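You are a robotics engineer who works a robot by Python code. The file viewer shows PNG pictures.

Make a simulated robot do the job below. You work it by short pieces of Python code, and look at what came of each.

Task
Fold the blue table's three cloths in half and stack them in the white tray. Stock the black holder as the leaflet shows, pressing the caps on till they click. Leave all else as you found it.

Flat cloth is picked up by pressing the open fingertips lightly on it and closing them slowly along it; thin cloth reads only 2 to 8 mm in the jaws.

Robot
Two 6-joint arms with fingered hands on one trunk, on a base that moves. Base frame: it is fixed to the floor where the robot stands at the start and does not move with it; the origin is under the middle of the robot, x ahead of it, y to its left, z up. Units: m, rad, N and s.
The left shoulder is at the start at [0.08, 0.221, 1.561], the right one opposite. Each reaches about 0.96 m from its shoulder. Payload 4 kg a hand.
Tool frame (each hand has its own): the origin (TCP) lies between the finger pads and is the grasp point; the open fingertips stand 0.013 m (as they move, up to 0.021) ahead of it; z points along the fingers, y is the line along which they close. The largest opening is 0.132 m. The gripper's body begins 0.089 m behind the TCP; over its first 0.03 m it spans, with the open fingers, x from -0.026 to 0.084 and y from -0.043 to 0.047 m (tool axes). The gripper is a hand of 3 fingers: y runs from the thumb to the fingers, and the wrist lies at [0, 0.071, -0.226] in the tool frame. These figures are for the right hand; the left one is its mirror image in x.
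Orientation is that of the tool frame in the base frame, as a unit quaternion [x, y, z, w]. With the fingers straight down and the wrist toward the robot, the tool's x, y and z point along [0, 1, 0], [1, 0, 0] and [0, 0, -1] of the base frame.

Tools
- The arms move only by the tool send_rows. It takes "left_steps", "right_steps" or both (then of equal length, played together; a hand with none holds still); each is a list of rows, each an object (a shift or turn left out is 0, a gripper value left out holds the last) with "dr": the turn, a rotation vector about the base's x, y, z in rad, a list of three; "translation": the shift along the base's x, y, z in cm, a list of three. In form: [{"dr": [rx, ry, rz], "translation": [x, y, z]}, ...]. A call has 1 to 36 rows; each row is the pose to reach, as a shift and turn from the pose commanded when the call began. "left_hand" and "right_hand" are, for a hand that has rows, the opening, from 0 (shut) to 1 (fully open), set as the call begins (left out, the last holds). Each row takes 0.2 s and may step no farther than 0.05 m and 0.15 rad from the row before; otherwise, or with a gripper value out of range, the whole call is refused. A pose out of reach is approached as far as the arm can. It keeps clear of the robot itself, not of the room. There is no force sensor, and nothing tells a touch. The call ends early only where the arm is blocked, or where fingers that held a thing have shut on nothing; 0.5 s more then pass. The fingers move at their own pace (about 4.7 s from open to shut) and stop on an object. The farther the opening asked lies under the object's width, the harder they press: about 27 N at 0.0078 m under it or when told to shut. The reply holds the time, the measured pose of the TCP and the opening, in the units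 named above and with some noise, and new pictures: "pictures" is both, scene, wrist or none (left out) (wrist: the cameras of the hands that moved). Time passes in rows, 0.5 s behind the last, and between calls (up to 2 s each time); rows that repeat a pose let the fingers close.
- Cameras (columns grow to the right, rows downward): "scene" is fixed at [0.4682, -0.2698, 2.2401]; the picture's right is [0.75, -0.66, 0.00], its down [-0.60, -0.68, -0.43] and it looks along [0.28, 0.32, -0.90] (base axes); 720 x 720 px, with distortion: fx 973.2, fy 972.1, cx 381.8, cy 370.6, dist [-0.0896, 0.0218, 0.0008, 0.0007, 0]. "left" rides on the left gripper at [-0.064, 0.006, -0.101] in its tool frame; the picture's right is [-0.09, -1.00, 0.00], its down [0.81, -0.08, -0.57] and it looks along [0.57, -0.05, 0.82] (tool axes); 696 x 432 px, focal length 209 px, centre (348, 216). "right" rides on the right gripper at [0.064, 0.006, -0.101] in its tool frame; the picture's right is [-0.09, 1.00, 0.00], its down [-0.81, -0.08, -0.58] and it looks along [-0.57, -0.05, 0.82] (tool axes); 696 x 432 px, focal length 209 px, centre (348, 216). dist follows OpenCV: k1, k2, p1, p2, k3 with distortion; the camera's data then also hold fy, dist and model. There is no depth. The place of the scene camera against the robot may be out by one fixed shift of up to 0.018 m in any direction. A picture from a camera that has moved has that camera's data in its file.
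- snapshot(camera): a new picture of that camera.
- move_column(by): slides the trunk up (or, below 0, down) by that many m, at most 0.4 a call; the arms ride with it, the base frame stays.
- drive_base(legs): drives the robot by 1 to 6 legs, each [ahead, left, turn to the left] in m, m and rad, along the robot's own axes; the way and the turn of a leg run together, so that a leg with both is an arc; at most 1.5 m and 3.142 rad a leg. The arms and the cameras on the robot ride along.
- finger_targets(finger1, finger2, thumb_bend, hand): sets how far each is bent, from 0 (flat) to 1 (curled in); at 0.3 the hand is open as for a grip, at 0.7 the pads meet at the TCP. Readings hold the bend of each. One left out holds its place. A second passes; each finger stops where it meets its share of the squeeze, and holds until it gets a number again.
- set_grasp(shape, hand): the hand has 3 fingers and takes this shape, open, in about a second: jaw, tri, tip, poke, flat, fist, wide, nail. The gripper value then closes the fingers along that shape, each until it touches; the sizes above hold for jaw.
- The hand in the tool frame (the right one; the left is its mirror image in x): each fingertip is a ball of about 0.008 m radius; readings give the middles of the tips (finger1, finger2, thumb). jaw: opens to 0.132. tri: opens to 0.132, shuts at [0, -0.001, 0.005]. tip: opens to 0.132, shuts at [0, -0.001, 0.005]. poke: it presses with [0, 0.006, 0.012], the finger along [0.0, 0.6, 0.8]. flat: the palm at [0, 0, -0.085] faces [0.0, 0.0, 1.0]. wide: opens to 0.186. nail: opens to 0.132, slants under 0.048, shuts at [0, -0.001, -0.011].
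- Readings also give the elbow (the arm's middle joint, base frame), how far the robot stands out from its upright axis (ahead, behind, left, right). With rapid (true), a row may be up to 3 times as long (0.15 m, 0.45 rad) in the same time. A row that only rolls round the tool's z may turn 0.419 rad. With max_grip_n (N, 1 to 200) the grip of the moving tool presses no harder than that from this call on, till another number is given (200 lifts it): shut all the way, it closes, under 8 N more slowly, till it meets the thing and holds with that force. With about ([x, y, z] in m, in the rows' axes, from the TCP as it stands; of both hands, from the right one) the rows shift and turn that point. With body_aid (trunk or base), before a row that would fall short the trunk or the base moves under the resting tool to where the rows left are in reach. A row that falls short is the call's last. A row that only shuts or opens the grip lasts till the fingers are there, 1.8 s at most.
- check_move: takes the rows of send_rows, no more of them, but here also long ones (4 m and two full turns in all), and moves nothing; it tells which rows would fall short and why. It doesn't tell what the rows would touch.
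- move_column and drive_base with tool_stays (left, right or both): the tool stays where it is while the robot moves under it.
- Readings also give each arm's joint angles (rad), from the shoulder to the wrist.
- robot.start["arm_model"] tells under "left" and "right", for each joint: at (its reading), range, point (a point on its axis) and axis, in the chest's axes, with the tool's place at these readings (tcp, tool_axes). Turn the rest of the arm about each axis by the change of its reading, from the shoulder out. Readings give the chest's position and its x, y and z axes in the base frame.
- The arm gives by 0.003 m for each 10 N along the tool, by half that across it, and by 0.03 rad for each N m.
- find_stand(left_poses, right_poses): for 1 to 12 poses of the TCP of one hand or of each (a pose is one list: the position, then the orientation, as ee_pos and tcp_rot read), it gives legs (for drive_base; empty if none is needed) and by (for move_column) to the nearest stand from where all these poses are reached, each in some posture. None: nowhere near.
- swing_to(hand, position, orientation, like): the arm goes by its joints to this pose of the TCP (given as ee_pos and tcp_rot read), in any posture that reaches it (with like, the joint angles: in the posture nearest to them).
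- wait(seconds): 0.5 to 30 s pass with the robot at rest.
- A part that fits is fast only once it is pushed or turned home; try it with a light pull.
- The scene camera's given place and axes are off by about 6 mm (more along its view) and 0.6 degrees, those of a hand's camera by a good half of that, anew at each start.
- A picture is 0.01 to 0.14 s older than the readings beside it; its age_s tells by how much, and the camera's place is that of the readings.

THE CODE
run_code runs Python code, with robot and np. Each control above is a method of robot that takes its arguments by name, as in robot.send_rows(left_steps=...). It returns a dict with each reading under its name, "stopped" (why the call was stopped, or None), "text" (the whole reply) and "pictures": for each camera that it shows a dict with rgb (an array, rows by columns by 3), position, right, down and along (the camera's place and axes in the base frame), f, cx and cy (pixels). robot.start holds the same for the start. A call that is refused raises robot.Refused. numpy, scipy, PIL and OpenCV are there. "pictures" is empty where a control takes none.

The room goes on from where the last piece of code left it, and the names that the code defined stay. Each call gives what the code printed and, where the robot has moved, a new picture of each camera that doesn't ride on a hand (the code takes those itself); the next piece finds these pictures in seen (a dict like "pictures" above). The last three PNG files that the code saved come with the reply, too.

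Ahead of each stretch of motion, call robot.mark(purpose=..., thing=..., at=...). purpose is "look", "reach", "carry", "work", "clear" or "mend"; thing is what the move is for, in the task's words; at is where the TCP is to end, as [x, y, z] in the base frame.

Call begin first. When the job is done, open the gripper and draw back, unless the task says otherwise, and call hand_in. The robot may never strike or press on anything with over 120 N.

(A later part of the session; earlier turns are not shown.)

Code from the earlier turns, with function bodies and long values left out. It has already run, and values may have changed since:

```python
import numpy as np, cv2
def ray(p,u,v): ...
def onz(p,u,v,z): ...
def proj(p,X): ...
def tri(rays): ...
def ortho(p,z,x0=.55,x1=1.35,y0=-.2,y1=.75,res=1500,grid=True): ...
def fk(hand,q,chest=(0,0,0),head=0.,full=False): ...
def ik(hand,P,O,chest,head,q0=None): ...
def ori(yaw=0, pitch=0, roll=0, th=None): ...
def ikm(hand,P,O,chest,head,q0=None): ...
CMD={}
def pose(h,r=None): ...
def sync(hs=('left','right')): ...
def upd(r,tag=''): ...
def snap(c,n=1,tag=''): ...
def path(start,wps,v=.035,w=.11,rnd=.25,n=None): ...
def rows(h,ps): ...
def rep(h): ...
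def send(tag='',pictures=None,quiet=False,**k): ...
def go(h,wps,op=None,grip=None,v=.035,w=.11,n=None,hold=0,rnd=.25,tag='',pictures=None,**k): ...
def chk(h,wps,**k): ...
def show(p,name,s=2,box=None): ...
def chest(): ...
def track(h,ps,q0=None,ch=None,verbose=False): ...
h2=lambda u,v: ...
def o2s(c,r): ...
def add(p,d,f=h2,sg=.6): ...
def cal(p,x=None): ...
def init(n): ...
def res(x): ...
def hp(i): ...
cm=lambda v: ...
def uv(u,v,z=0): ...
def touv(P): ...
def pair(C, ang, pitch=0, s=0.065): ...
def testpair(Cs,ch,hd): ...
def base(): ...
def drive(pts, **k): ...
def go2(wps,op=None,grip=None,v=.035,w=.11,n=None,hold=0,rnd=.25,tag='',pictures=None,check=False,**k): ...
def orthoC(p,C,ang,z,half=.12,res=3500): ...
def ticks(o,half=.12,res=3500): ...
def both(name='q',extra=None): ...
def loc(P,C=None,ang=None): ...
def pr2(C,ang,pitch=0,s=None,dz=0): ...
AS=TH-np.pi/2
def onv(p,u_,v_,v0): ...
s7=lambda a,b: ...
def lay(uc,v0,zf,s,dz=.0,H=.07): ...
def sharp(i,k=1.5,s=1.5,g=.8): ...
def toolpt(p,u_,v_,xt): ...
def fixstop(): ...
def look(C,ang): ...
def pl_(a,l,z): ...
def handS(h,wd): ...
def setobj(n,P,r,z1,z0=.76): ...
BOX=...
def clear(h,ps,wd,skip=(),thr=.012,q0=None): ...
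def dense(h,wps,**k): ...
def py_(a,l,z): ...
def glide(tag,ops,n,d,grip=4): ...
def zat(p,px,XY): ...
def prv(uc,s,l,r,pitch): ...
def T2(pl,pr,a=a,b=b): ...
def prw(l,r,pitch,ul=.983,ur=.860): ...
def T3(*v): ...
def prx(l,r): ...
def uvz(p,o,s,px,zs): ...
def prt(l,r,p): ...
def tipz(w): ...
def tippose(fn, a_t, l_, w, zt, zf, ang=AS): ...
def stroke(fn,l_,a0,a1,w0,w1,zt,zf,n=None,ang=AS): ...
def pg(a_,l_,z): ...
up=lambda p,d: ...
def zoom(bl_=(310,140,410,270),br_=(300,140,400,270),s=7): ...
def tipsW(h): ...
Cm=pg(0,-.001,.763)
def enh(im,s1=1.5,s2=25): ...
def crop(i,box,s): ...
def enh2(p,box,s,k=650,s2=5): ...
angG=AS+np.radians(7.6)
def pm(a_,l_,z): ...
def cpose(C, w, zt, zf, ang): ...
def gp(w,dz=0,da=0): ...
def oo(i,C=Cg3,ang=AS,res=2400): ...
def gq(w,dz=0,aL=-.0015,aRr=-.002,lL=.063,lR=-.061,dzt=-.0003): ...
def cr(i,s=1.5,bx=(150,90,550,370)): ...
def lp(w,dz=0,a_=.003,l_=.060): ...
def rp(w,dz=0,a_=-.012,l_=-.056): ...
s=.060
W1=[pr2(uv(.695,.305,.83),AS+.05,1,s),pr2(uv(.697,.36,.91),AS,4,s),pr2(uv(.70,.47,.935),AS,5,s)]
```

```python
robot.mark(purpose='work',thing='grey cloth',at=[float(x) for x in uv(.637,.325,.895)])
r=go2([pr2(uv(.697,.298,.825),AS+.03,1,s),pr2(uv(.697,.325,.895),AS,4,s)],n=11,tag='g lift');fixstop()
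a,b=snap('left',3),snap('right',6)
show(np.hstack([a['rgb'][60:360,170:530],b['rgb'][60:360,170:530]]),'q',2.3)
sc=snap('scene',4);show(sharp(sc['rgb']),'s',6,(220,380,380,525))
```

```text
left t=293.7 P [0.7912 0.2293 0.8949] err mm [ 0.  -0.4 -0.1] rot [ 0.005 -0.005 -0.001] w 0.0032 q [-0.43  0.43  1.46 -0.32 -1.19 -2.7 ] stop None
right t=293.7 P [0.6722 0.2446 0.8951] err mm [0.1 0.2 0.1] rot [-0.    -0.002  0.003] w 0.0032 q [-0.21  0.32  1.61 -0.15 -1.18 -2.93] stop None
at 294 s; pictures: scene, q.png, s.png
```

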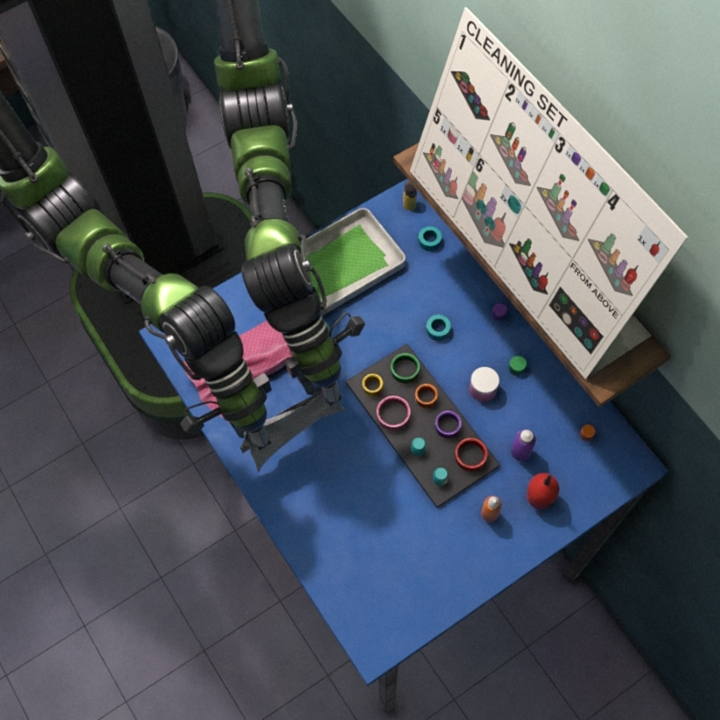

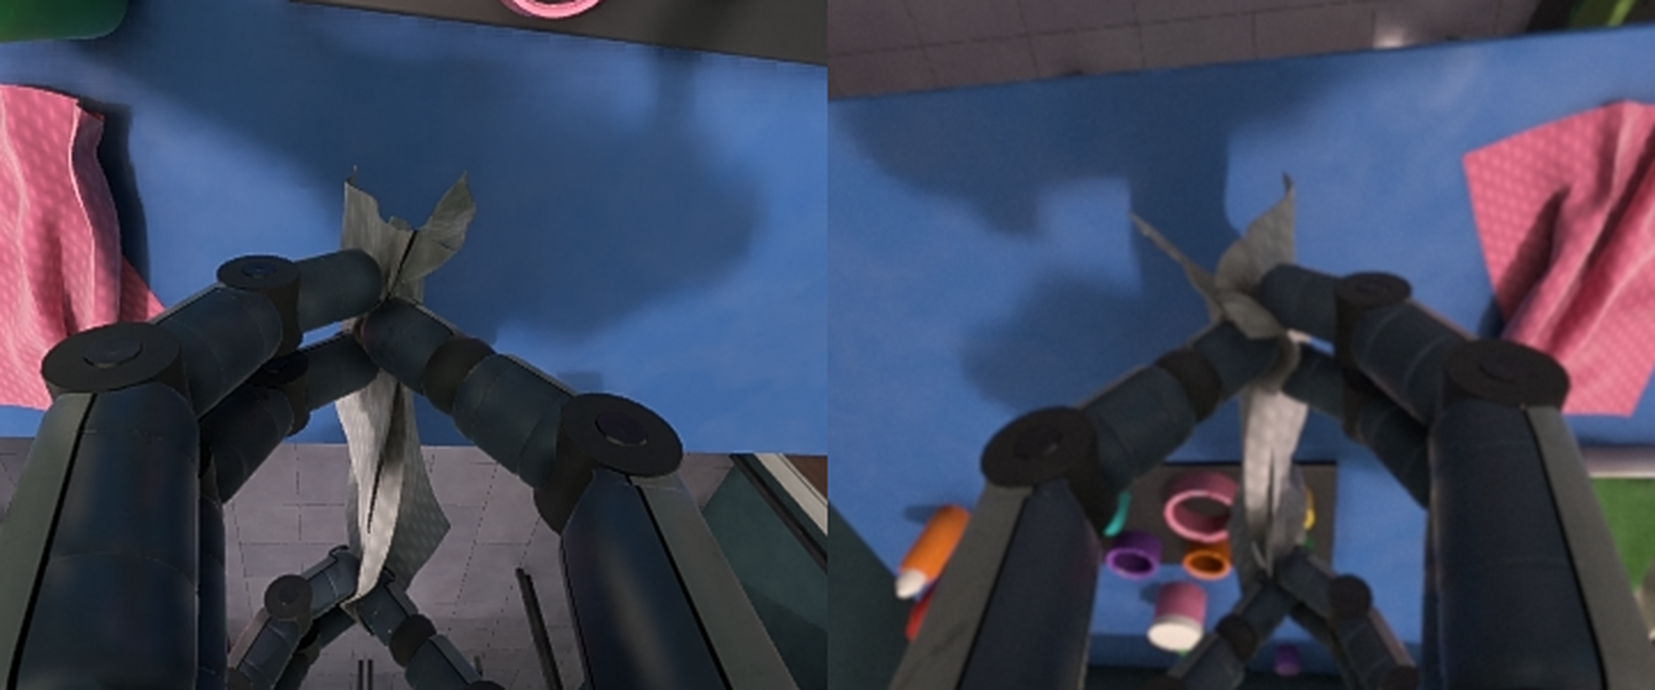

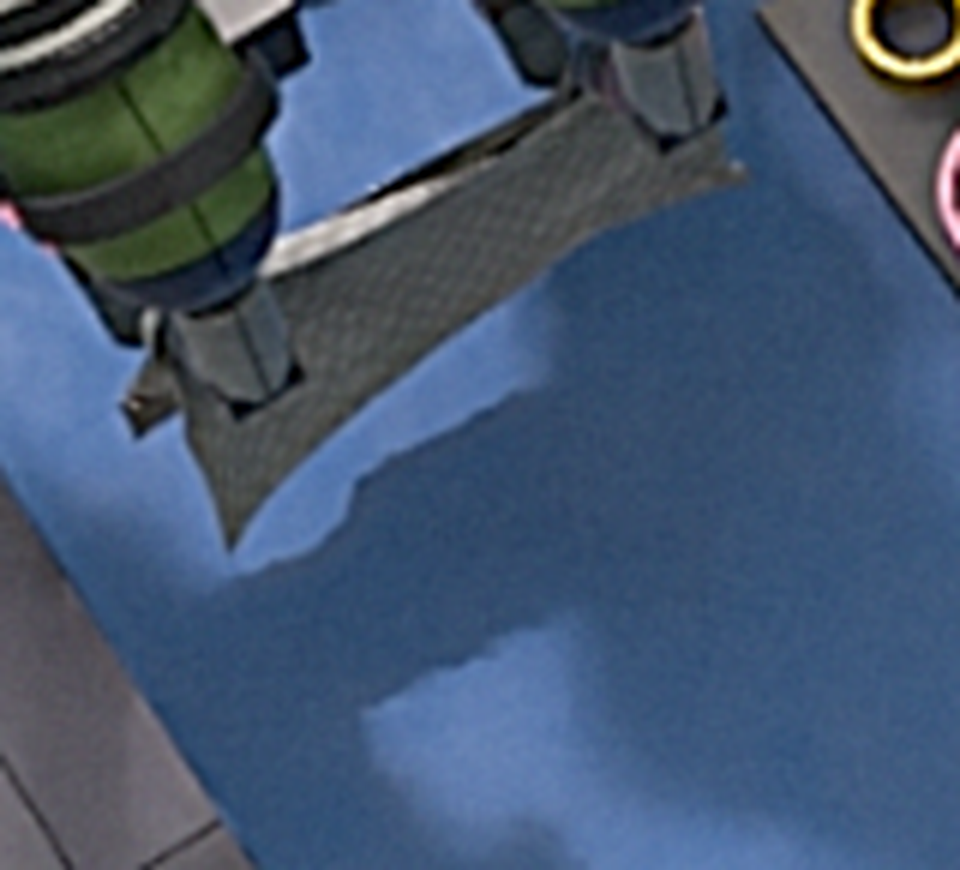

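```python
print('RF',T3((sc,(220,380),6,(232,548)),(b,(170,60),2.3,(302,213)),(a,(170,60),2.3,(450,527))))
print('RN',T3((sc,(220,380),6,(135,432)),(b,(170,60),2.3,(460,175))))
print('LF',T3((sc,(220,380),6,(745,177)),(a,(170,60),2.3,(465,173))))
print('LN',uvz(a,(170,60),2.3,(355,167),[.81,.82,.83,.84]))
for h in('left','right'): print(h,touv(pose(h)[0]),pose(h)[0][2],[ (touv(T).round(4).tolist(),round(T[2],4)) for T in tipsW(h)])
show(sharp(a['rgb'],1,1.2,.6),'z',7,(300,120,400,330));show(sharp(b['rgb'],2,1.5,.6),'z2',7,(290,120,400,330))
```

```text
RF (array([0.6165, 0.2912]), np.float64(0.8493), array([0.0006, 0.0016, 0.0015]))
RN (array([0.6144, 0.3399]), np.float64(0.8259), array([0.0003, 0.0003]))
LF (array([0.7809, 0.3082]), np.float64(0.8309), array([0.0001, 0.0001]))
LN [[0.775, 0.345], [0.778, 0.345], [0.78, 0.344], [0.782, 0.344]]
left [0.7571 0.3246] 0.8949 [([0.7689, 0.3417], np.float64(0.8892)), ([0.7452, 0.3411], np.float64(0.8901)), ([0.7569, 0.3292], np.float64(0.8927))]
right [0.6371 0.3252] 0.8951 [([0.6253, 0.3383], np.float64(0.889)), ([0.6484, 0.3424], np.float64(0.8904)), ([0.6375, 0.3281], np.float64(0.8921))]
at 294 s; pictures: z.png, z2.png
```

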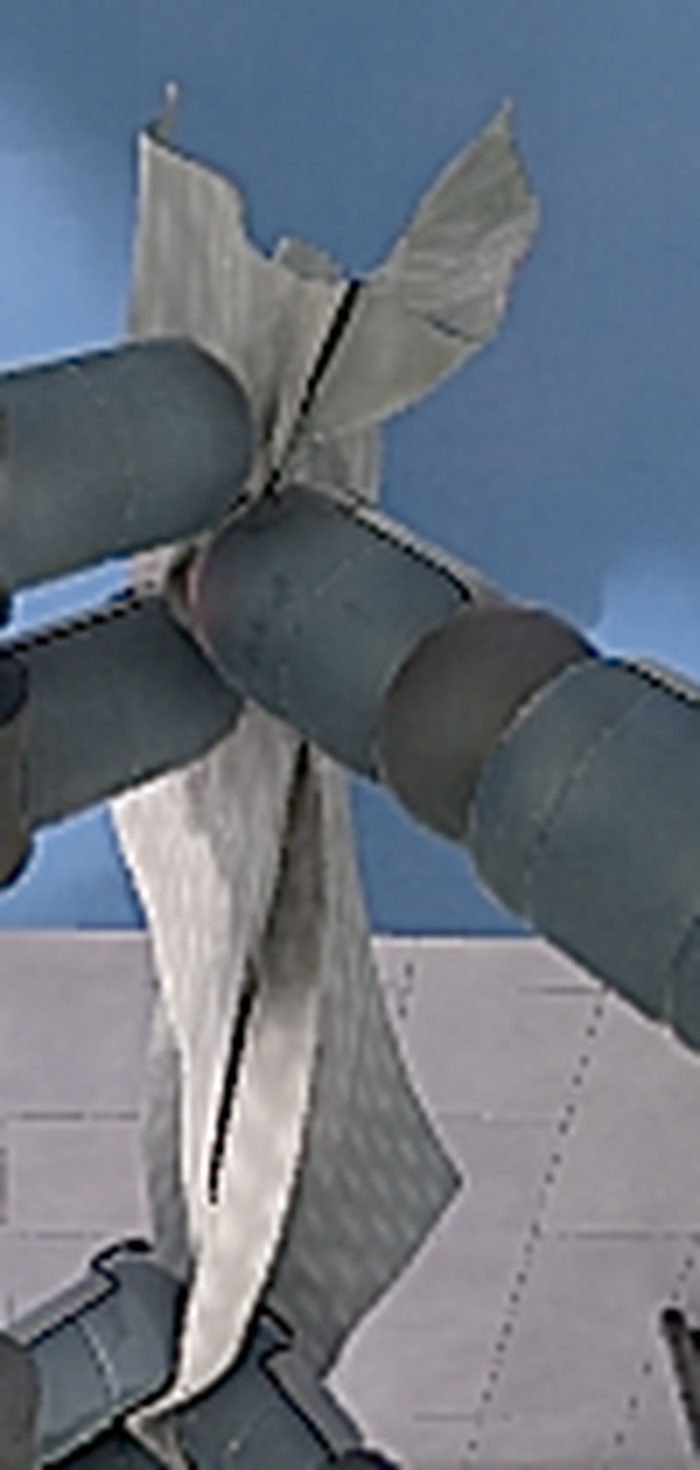

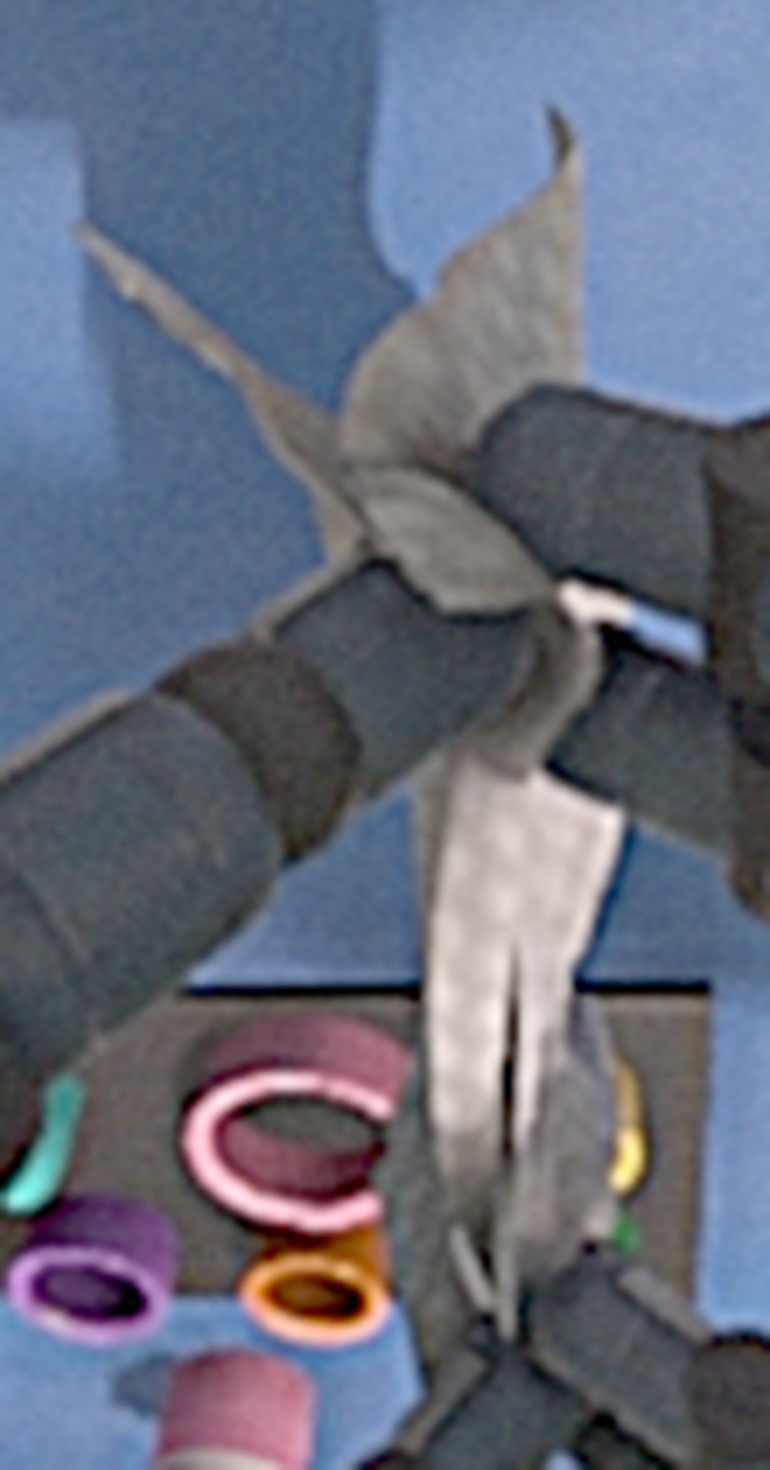

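```python
robot.mark(purpose='carry',thing='grey cloth',at=[float(x) for x in uv(.861,.581,.797)])
r=go2([pr2(uv(.70,.40,.915),AS,5,s),pr2(uv(.705,.485,.915),AS,6,s)],n=8,tag='g c1');fixstop()
r=drive([(uv(.815,1.005),AS)])
print(touv(pose('left')[0]),touv(pose('right')[0]),pose('left')[0][2])
W=[pr2(uv(.855,.545,.895),AS,13,s),pr2(uv(.898,.545,.872),AS,20,s),pr2(uv(.917,.533,.858),AS,21,s),pr2(uv(.920,.522,.851),AS,21,s)]
for h in('left','right'):
    ps=path(CMD[h],[w_[h] for w_ in W],n=12);track(h,ps);clear(h,ps,.003)
```

```text
left t=296.1 P [0.8187 0.3872 0.9156] err mm [-0.  -0.3  0.6] rot [ 0.006 -0.005 -0.001] w 0.0032 q [-0.59  0.06  2.02 -0.42 -1.39 -2.62] stop None
right t=296.1 P [0.6996 0.4019 0.9157] err mm [-0.  -0.3  0.7] rot [-0.004 -0.     0.003] w 0.0032 q [-0.34 -0.06  2.15 -0.25 -1.32 -2.84] stop None
legs [[-0.035, 0.059, 0.002]] -> [0.8139 1.0046] -1.6918892769486218 t 298.0 None
[0.8251 0.5196] [0.705  0.5192] 0.9155
left n 12 max err 0.0000 min margin 0.16 last q [-0.21 -0.3   2.08 -0.27 -0.74 -2.84] max dq 0.1
left clearance {}
right n 12 max err 0.0000 min margin 0.17 last q [-0.79 -0.02  1.81 -0.8  -1.06 -2.22] max dq 0.08
right clearance {}
at 298 s; pictures: scene
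```

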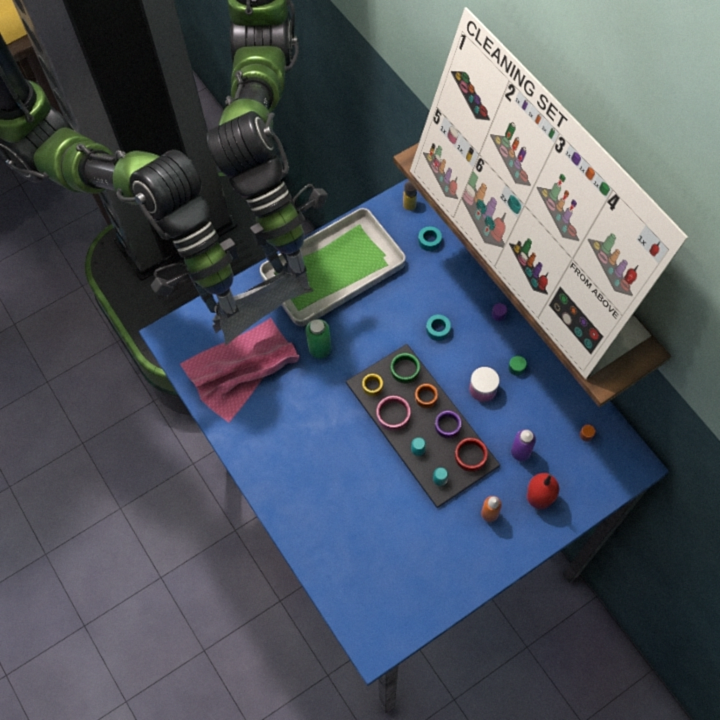

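```python
r=go2(W,n=12,tag='g c2');fixstop()
a,b=snap('left',3),snap('right',6)
show(np.hstack([a['rgb'][60:360,170:530],b['rgb'][60:360,170:530]]),'q',2.3)
sc=snap('scene',4);show(sharp(sc['rgb']),'s',6,(260,190,420,335))
```

```text
left t=301.7 P [1.0372 0.398  0.8506] err mm [ 0.6  0.2 -0.4] rot [-0.002 -0.002  0.001] w 0.0032 q [-0.22 -0.31  2.09 -0.28 -0.74 -2.83] stop None
right t=301.7 P [0.9178 0.4131 0.8504] err mm [ 0.3  0.6 -0.6] rot [ 0.002 -0.     0.001] w 0.0032 q [-0.8  -0.03  1.82 -0.8  -1.06 -2.21] stop None
at 304 s; pictures: scene, q.png, s.png
```

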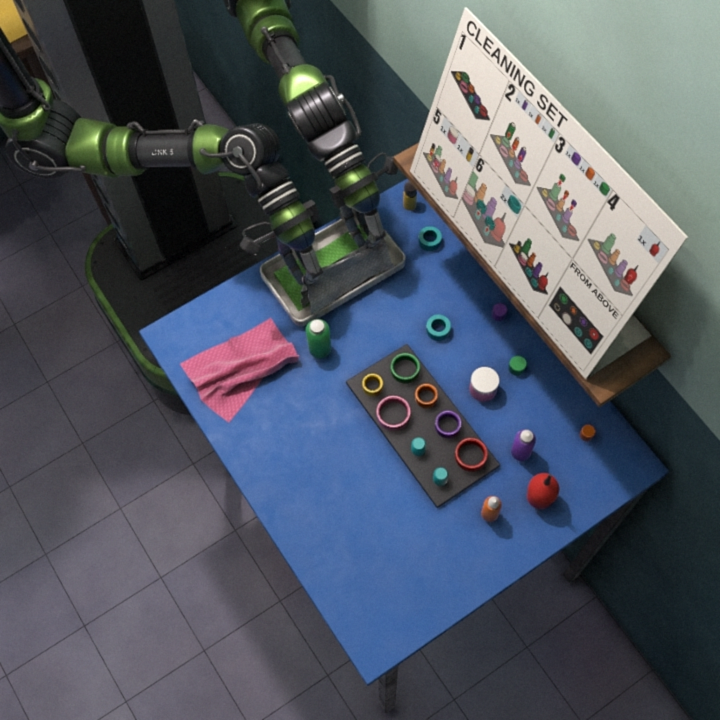

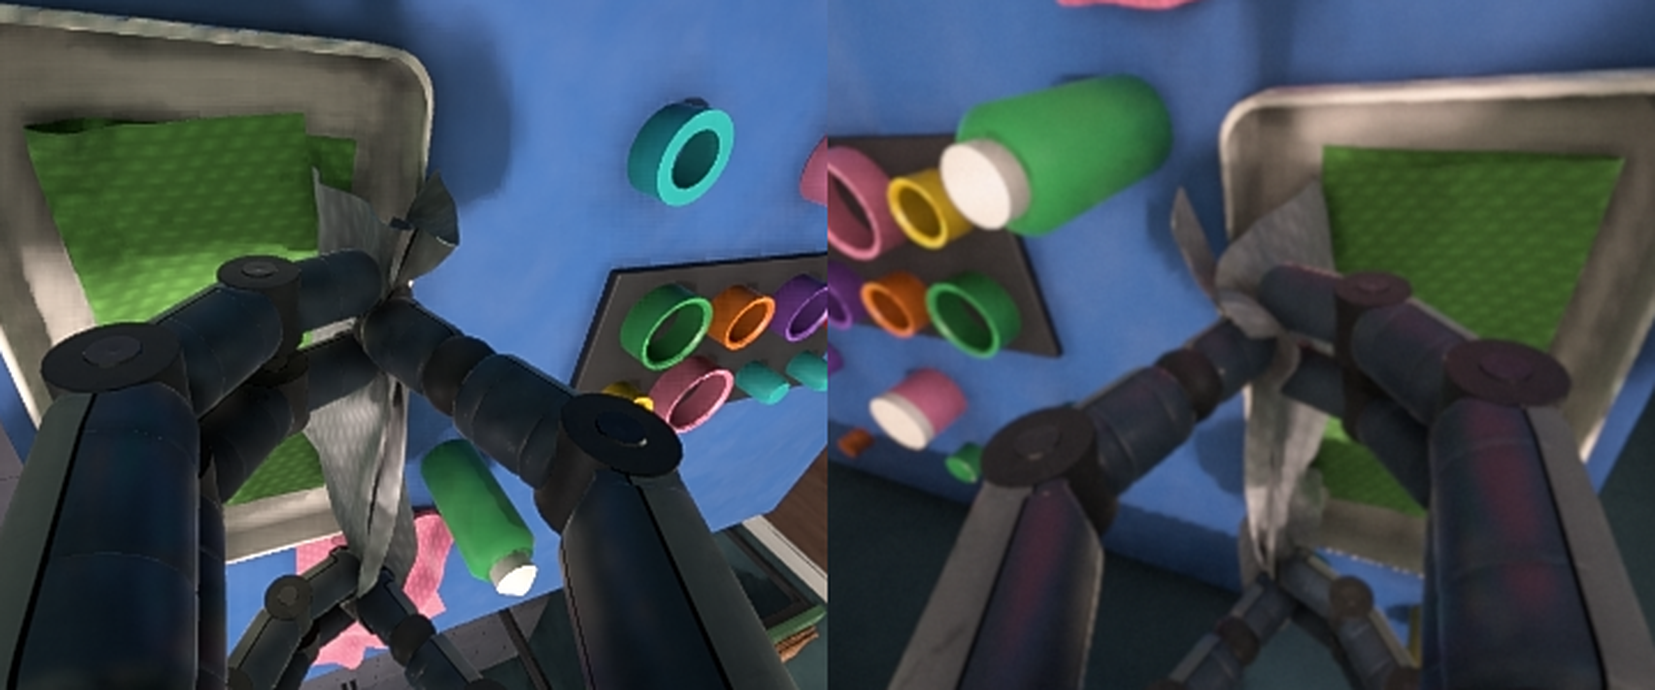

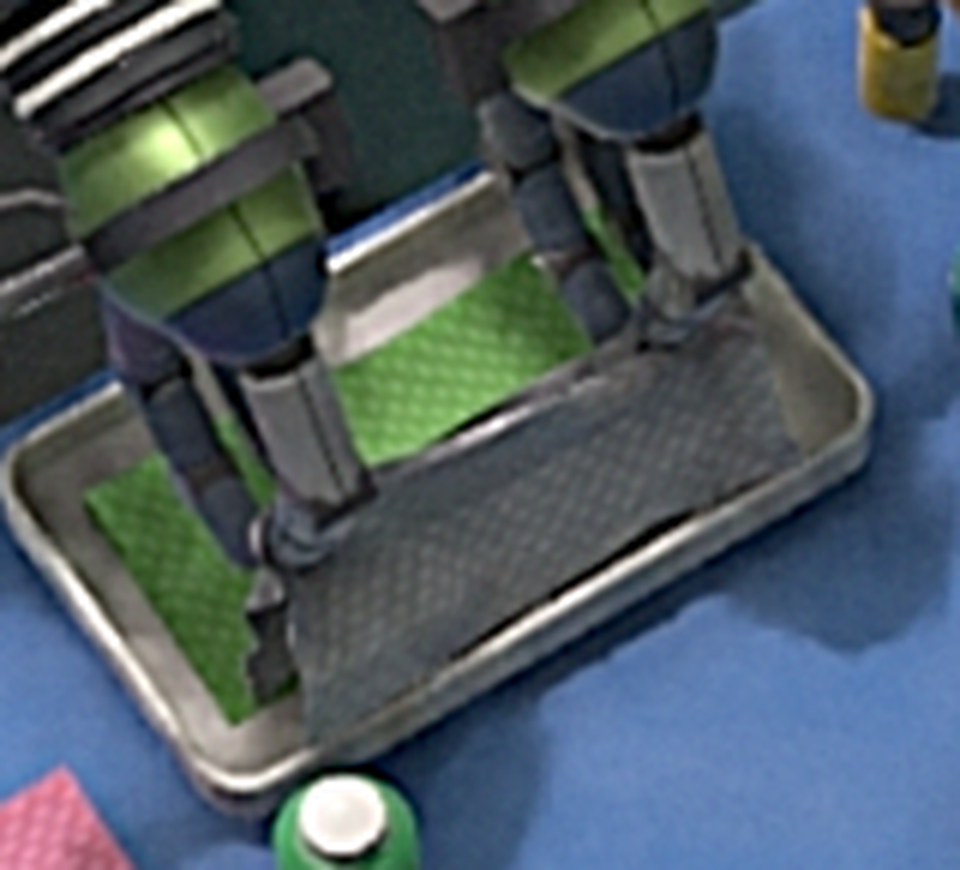

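```python
uc=.920
W=[pr2(uv(uc,.521,.841),AS,21,s),pr2(uv(uc,.539,.836),AS,22,s),pr2(uv(uc,.558,.823),AS,23,s),pr2(uv(uc,.572,.809),AS,25,s),pr2(uv(uc,.578,.799),AS,25,s)]
r=go2(W,n=11,rnd=.12,tag='g lay');fixstop()
a,b=snap('left',3),snap('right',6)
show(np.hstack([a['rgb'][60:360,170:530],b['rgb'][60:360,170:530]]),'q',2.3)
sc=snap('scene',4);show(sharp(sc['rgb']),'s',6,(260,190,420,335))
```

```text
left t=308.8 P [1.0437 0.4543 0.7987] err mm [ 0.2  0.9 -0.3] rot [ 0.004 -0.003  0.001] w 0.0032 q [-0.29 -0.49  2.02 -0.58 -0.49 -2.49] stop None
right t=308.8 P [0.9248 0.4685 0.7984] err mm [ 0.4  0.4 -0.6] rot [ 0.004 -0.001  0.   ] w 0.0032 q [-0.95 -0.14  1.76 -1.02 -1.04 -1.91] stop None
at 309 s; pictures: scene, q.png, s.png
```

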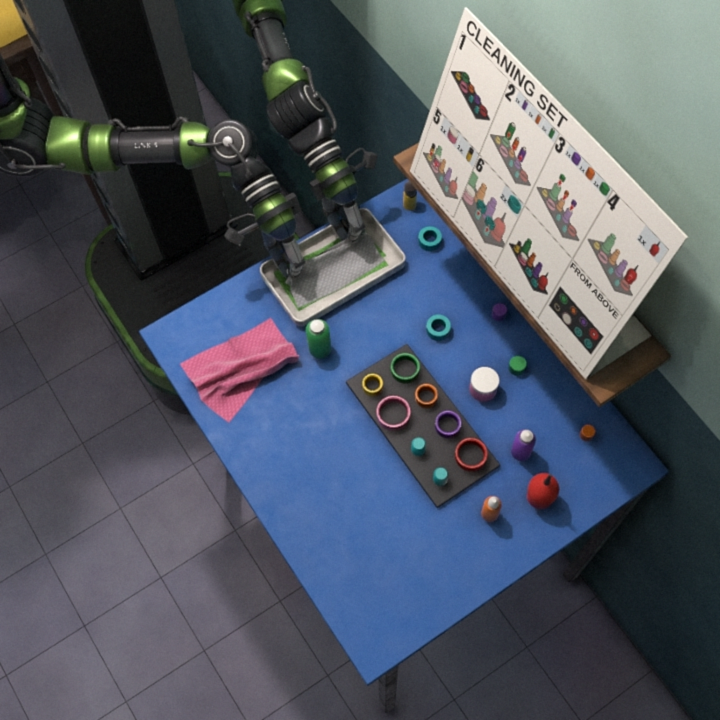

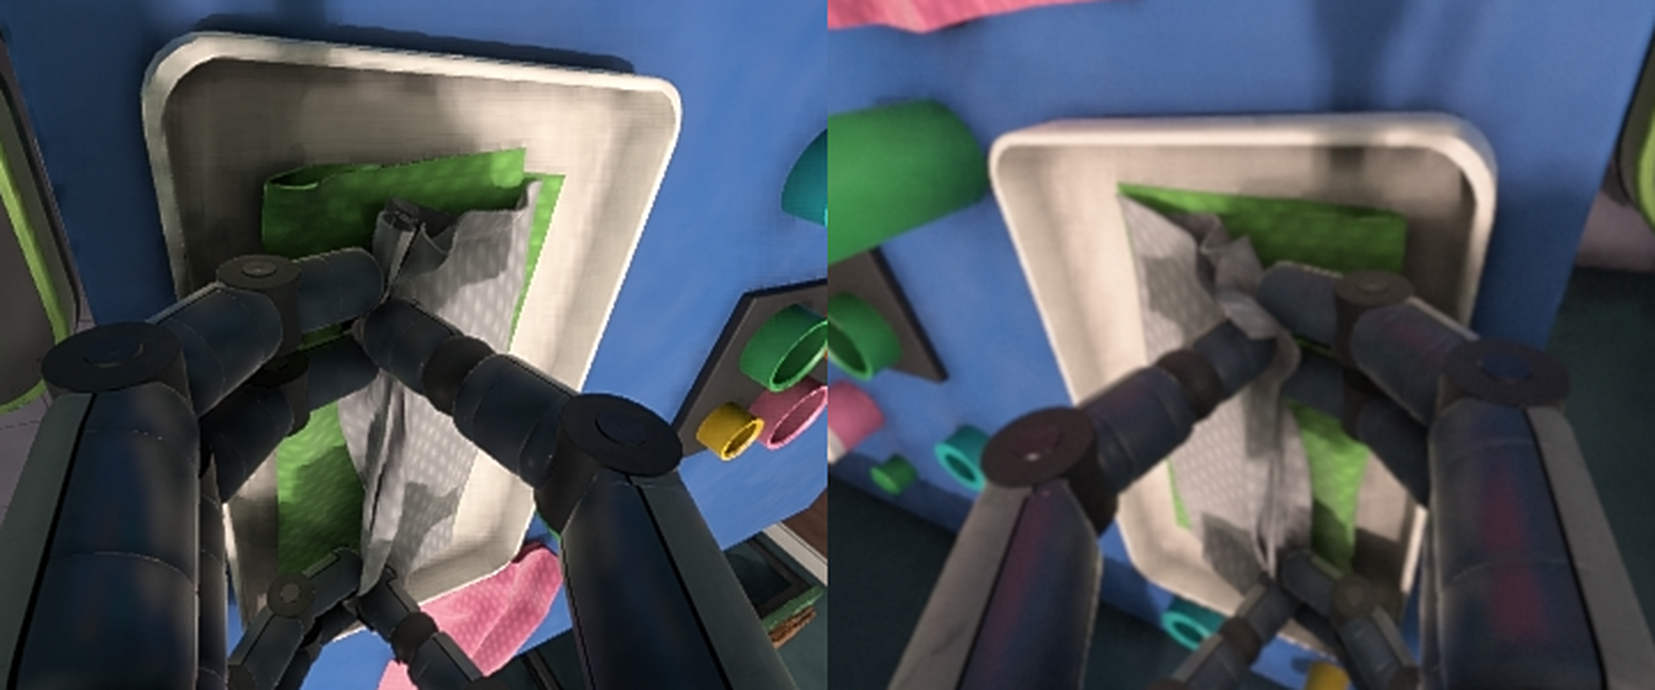

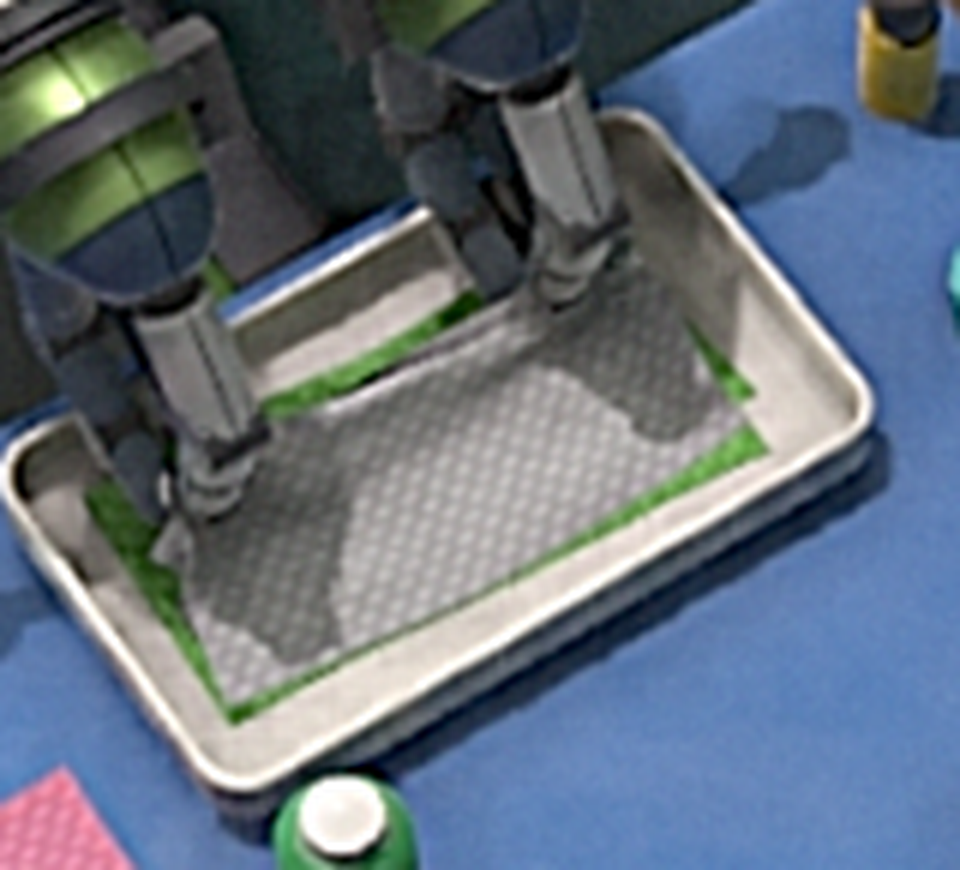

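```python
robot.mark(purpose='clear',thing='grey cloth',at=[float(x) for x in uv(.86,.62,.845)])
r=go2([pr2(uv(uc,.581,.795),AS,12,s)],n=4,hold=1,op=.13,grip=200,tag='g rel');fixstop()
a,b=snap('left',3),snap('right',6)
show(np.hstack([a['rgb'][60:360,170:530],b['rgb'][60:360,170:530]]),'q',2.3)
for h in('left','right'): print(h,[ (touv(T).round(4).tolist(),round(float(T[2]),4)) for T in tipsW(h)])
```

```text
left t=310.1 P [1.0439 0.4575 0.7949] err mm [ 0.   1.1 -0.1] rot [-0.001  0.001 -0.006] w 0.0168 q [-0.24 -0.39  2.04 -0.26 -0.77 -2.8 ] stop None
right t=310.1 P [0.9253 0.4717 0.795 ] err mm [0.5 0.6 0. ] rot [-0.001  0.001 -0.002] w 0.018 q [-0.86 -0.09  1.78 -0.73 -1.12 -2.15] stop None
left [([0.9917, 0.5969], 0.7865), ([0.9681, 0.5972], 0.7859), ([0.9798, 0.565], 0.7944)]
right [([0.8481, 0.5972], 0.7856), ([0.8725, 0.5965], 0.7863), ([0.8606, 0.563], 0.7947)]
at 310 s; pictures: scene, q.png
```

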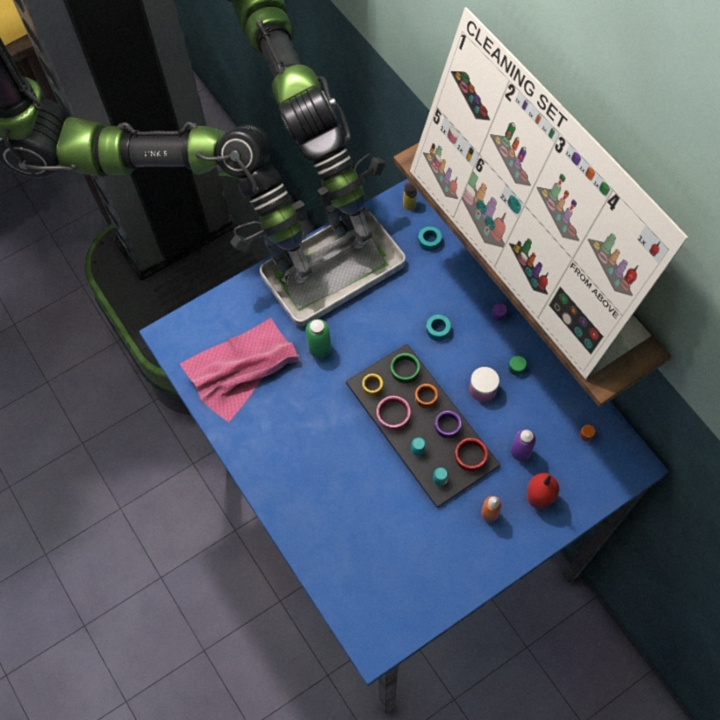

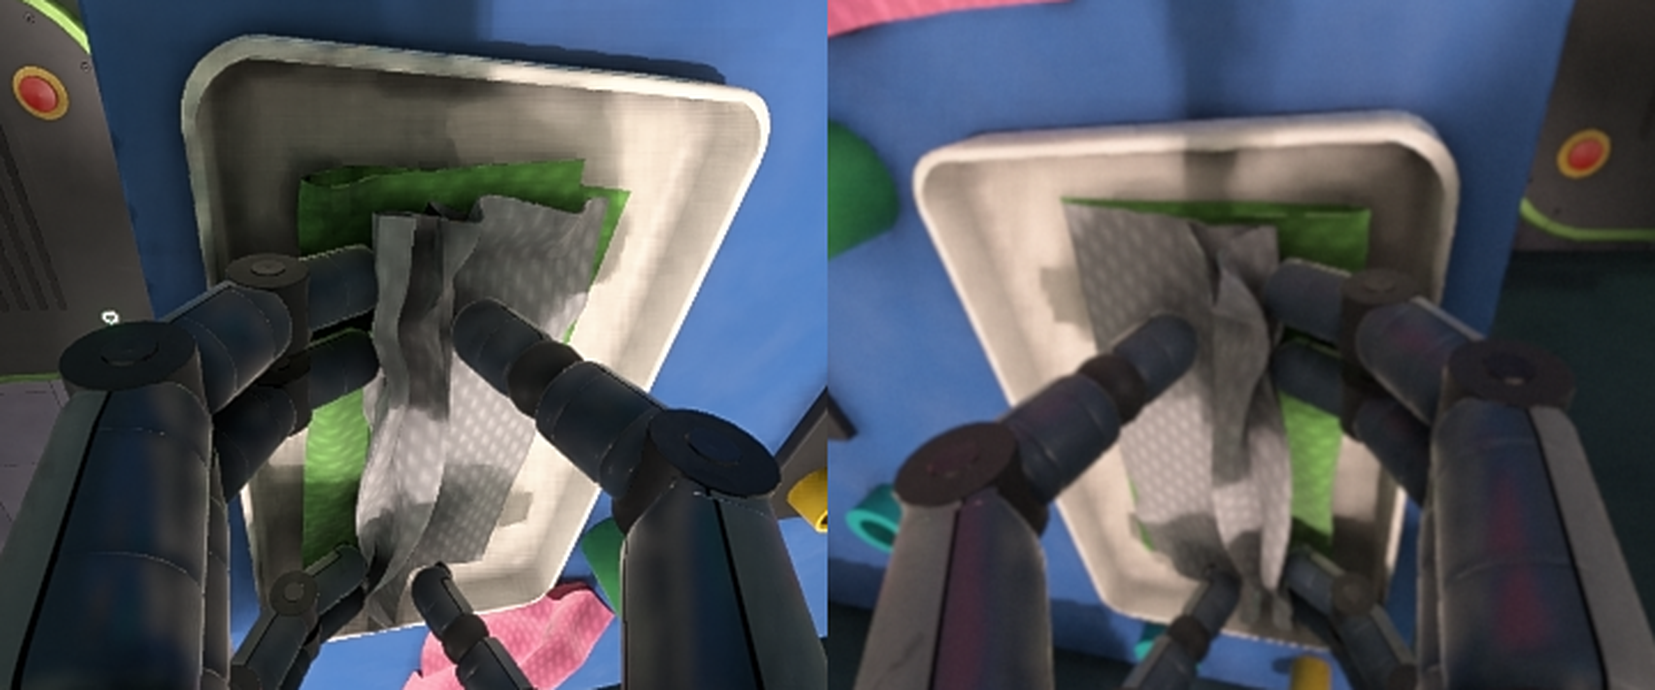

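```python
def tp(v_,z_,pit,w=.017,uc=.920,s=.060):
    O=ori(180,pit,0,AS);d=O@np.array([0,-(w/2+.0085),.003])
    return {'left':(uv(uc+s,v_,z_)-d,O),'right':(uv(uc-s,v_,z_)-d,O)}
W=[tp(.573,.7905,2),tp(.588,.789,-10),tp(.598,.786,-18)]
for h in('left','right'):
    ps=path(CMD[h],[w_[h] for w_ in W],n=8);track(h,ps);clear(h,ps,.017,thr=.03)
    for P,O in ps:
        f=P+O@np.array([0,.017,.005]);d=P+O@np.array([0,.034,-.012])
        print('  fing',touv(f)[1].round(3),f[2].round(3),'dip',touv(d)[1].round(3),d[2].round(3))
print(BOX)
```

```text
left n 8 max err 0.0000 min margin 0.03 last q [-0.18 -0.14  1.92 -0.07 -1.4  -2.97] max dq 0.11
left clearance {'shelf': (0.0282, 7, 41), 'tray': (-0.0117, 7, 24), 'table': (0.0141, 7, 24)}
  fing 0.598 0.787 dip 0.618 0.8
  fing 0.602 0.787 dip 0.621 0.802
  fing 0.607 0.788 dip 0.625 0.804
  fing 0.613 0.79 dip 0.629 0.808
  fing 0.619 0.792 dip 0.634 0.811
  fing 0.625 0.793 dip 0.638 0.814
  fing 0.63 0.794 dip 0.641 0.815
  fing 0.631 0.795 dip 0.642 0.816
right n 8 max err 0.0000 min margin 0.54 last q [-0.69  0.09  1.67 -0.24 -1.46 -2.46] max dq 0.09
right clearance {'tray': (-0.0117, 7, 24), 'table': (0.0141, 7, 24)}
  fing 0.598 0.787 dip 0.618 0.8
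  fing 0.602 0.787 dip 0.621 0.802
  fing 0.607 0.788 dip 0.625 0.804
  fing 0.613 0.79 dip 0.629 0.808
  fing 0.619 0.792 dip 0.634 0.811
  fing 0.625 0.793 dip 0.638 0.814
  fing 0.63 0.794 dip 0.641 0.815
  fing 0.631 0.795 dip 0.642 0.816
{'shelf': ((1.038, 1.18), (0.05, 0.55), (0.992, 1.012)), 'leaflet': ((1.04, 1.18), (0.085, 0.515), (1.0, 1.31)), 'wall': ((1.175, 1.4), (-1, 2), (0, 2)), 'holder': ((0.822, 0.946), (0.11, 0.37), (0.76, 0.795)), 'tray': ((0.808, 1.034), (0.492, 0.628), (0.76, 0.787))}
at 310 s; pictures: none, as the robot has not moved
```

```python
W=[tp(.571,.7925,0),tp(.584,.7915,-12),tp(.598,.7900,-15)]
ps=path(CMD['left'],[w_['left'] for w_ in W],n=8)
print([round(float(np.hypot(max(0,abs(touv(P+O@np.array([0,.017,.005]))[1]-.6255)-.0025),(P+O@np.array([0,.017,.005]))[2]-.787)-.008),4) for P,O in ps])
robot.mark(purpose='work',thing='grey cloth',at=[float(x) for x in W[-1]['right'][0]])
r=go2(W,n=8,tag='g smooth',check=True);fixstop()
a,b=snap('left',3),snap('right',6)
show(np.hstack([a['rgb'][60:360,170:530],b['rgb'][60:360,170:530]]),'q',2.3)
sc=snap('scene',4);show(sharp(sc['rgb']),'s',6,(260,190,420,335))
```

```text
[0.0176, 0.0152, 0.0119, 0.0085, 0.0046, 0.0009, 0.0015, 0.0024]
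left t=312.2 P [1.0481 0.4889 0.7974] err mm [0.2 0.1 0.1] rot [-0.     0.004  0.002] w 0.0168 q [-0.18 -0.19  1.98 -0.08 -1.35 -2.96] stop None
right t=312.2 P [0.9292 0.5043 0.7974] err mm [0.4 0.8 0.1] rot [ 0.002  0.002 -0.002] w 0.018 q [-0.72  0.06  1.72 -0.29 -1.45 -2.43] stop None
at 312 s; pictures: scene, q.png, s.png
```

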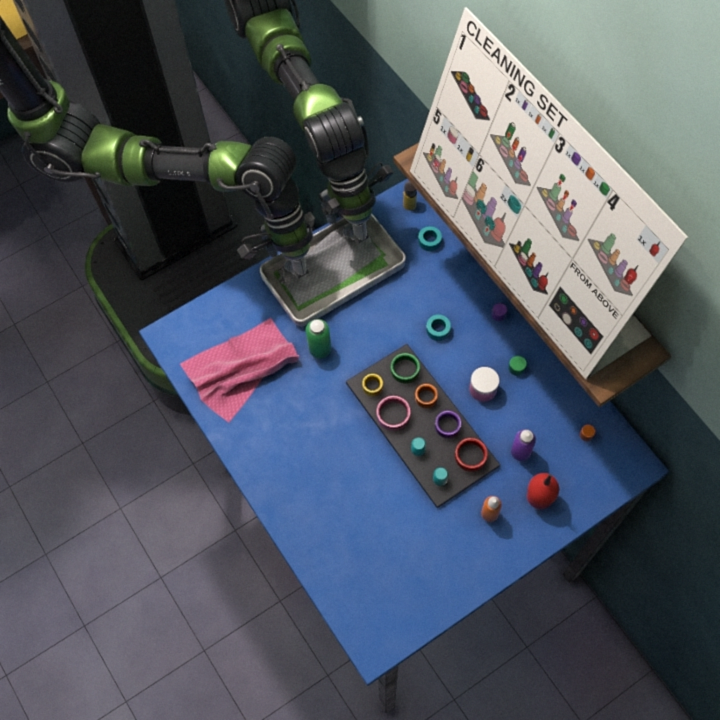

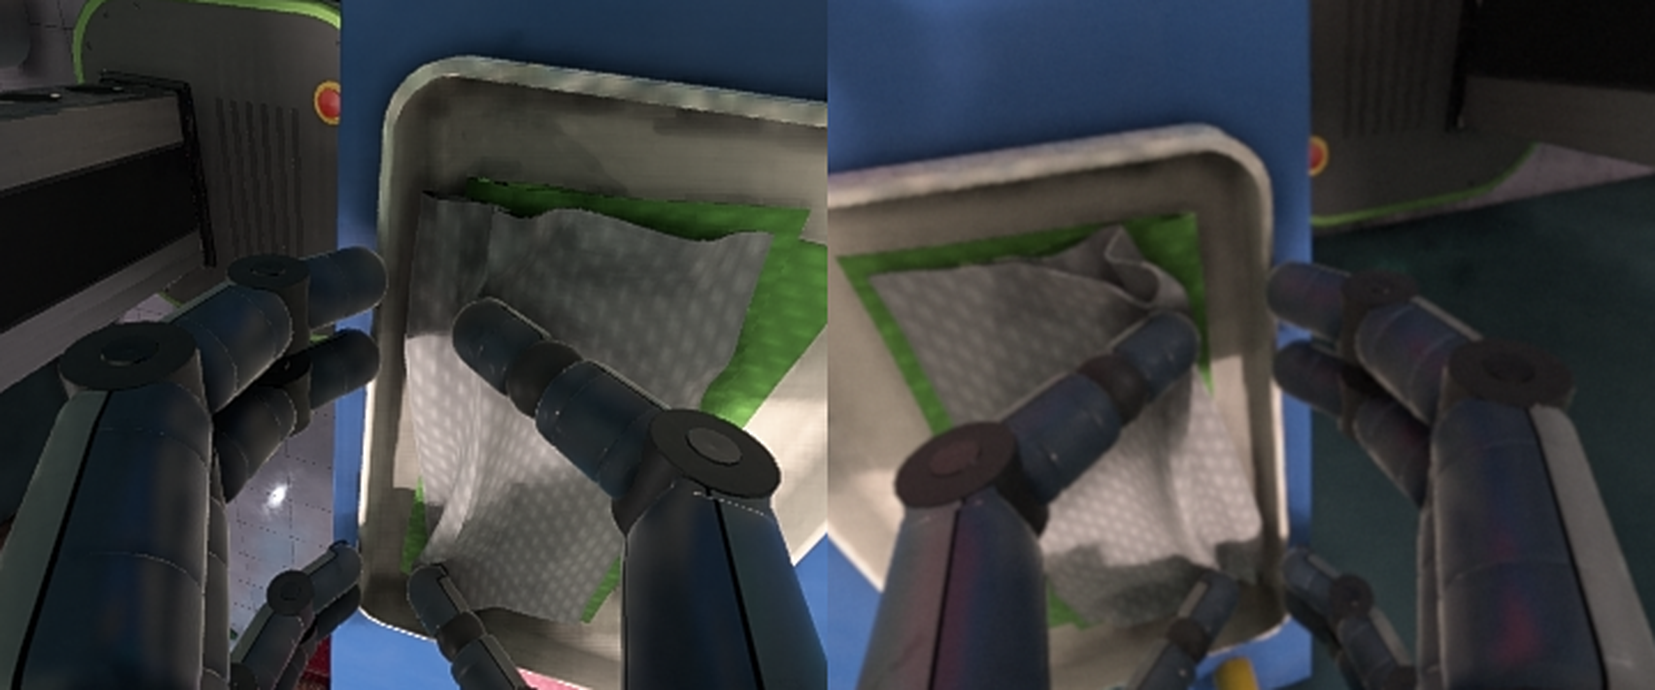

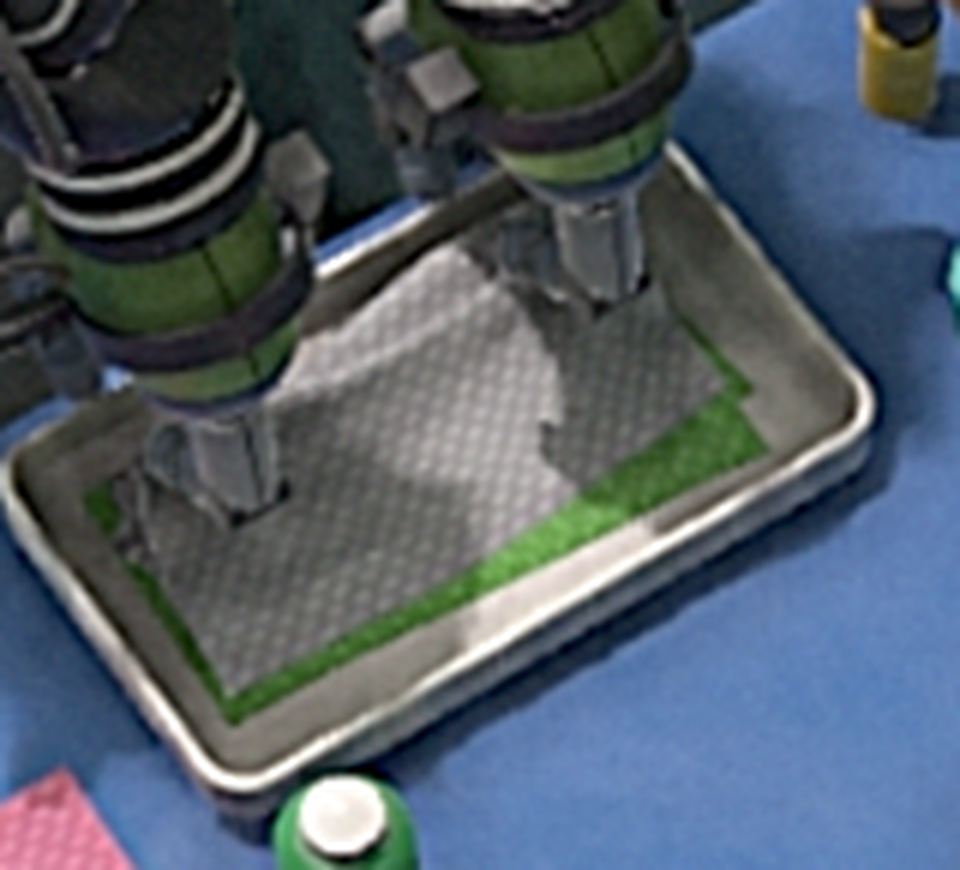

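```python
t1=tp(.6035,.7855,-15);t2=tp(.604,.785,-15)
r=go2([{'left':t1['left'],'right':t2['right']}],n=2,tag='g press crease');fixstop()
a,b=snap('left',3),snap('right',6)
show(np.hstack([a['rgb'][60:360,170:530],b['rgb'][60:360,170:530]]),'q0',2.3)
robot.mark(purpose='clear',thing='grey cloth',at=[float(x) for x in uv(.86,.60,.85)])
W=[tp(.603,.802,-12),pr2(uv(.915,.60,.852),AS,3,s)]
r=go2(W,n=6,tag='g up',check=True);fixstop()
a,b=snap('left',3),snap('right',6)
show(np.hstack([a['rgb'][60:360,170:530],b['rgb'][60:360,170:530]]),'q',2.3)
sc=snap('scene',4);show(sharp(sc['rgb']),'s',6,(260,190,420,335))
```

```text
left t=313.2 P [1.0487 0.495  0.7927] err mm [ 0.1  0.8 -0.1] rot [-0.002  0.004  0.002] w 0.0168 q [-0.19 -0.21  1.98 -0.08 -1.34 -2.95] stop None
right t=313.2 P [0.9296 0.5101 0.7924] err mm [0.1 0.7 0.1] rot [-0.     0.002 -0.002] w 0.018 q [-0.73  0.04  1.72 -0.29 -1.44 -2.42] stop None
left t=314.8 P [1.0413 0.4762 0.8517] err mm [ 0.1  0.4 -0.3] rot [-0.002  0.003  0.001] w 0.0168 q [-0.25 -0.33  2.21 -0.18 -1.15 -2.88] stop None
right t=314.8 P [0.9221 0.4911 0.8517] err mm [-0.1  0.5 -0.3] rot [ 0.002  0.003 -0.003] w 0.018 q [-0.82 -0.04  1.95 -0.54 -1.38 -2.36] stop None
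at 315 s; pictures: scene, q0.png, q.png, s.png
```

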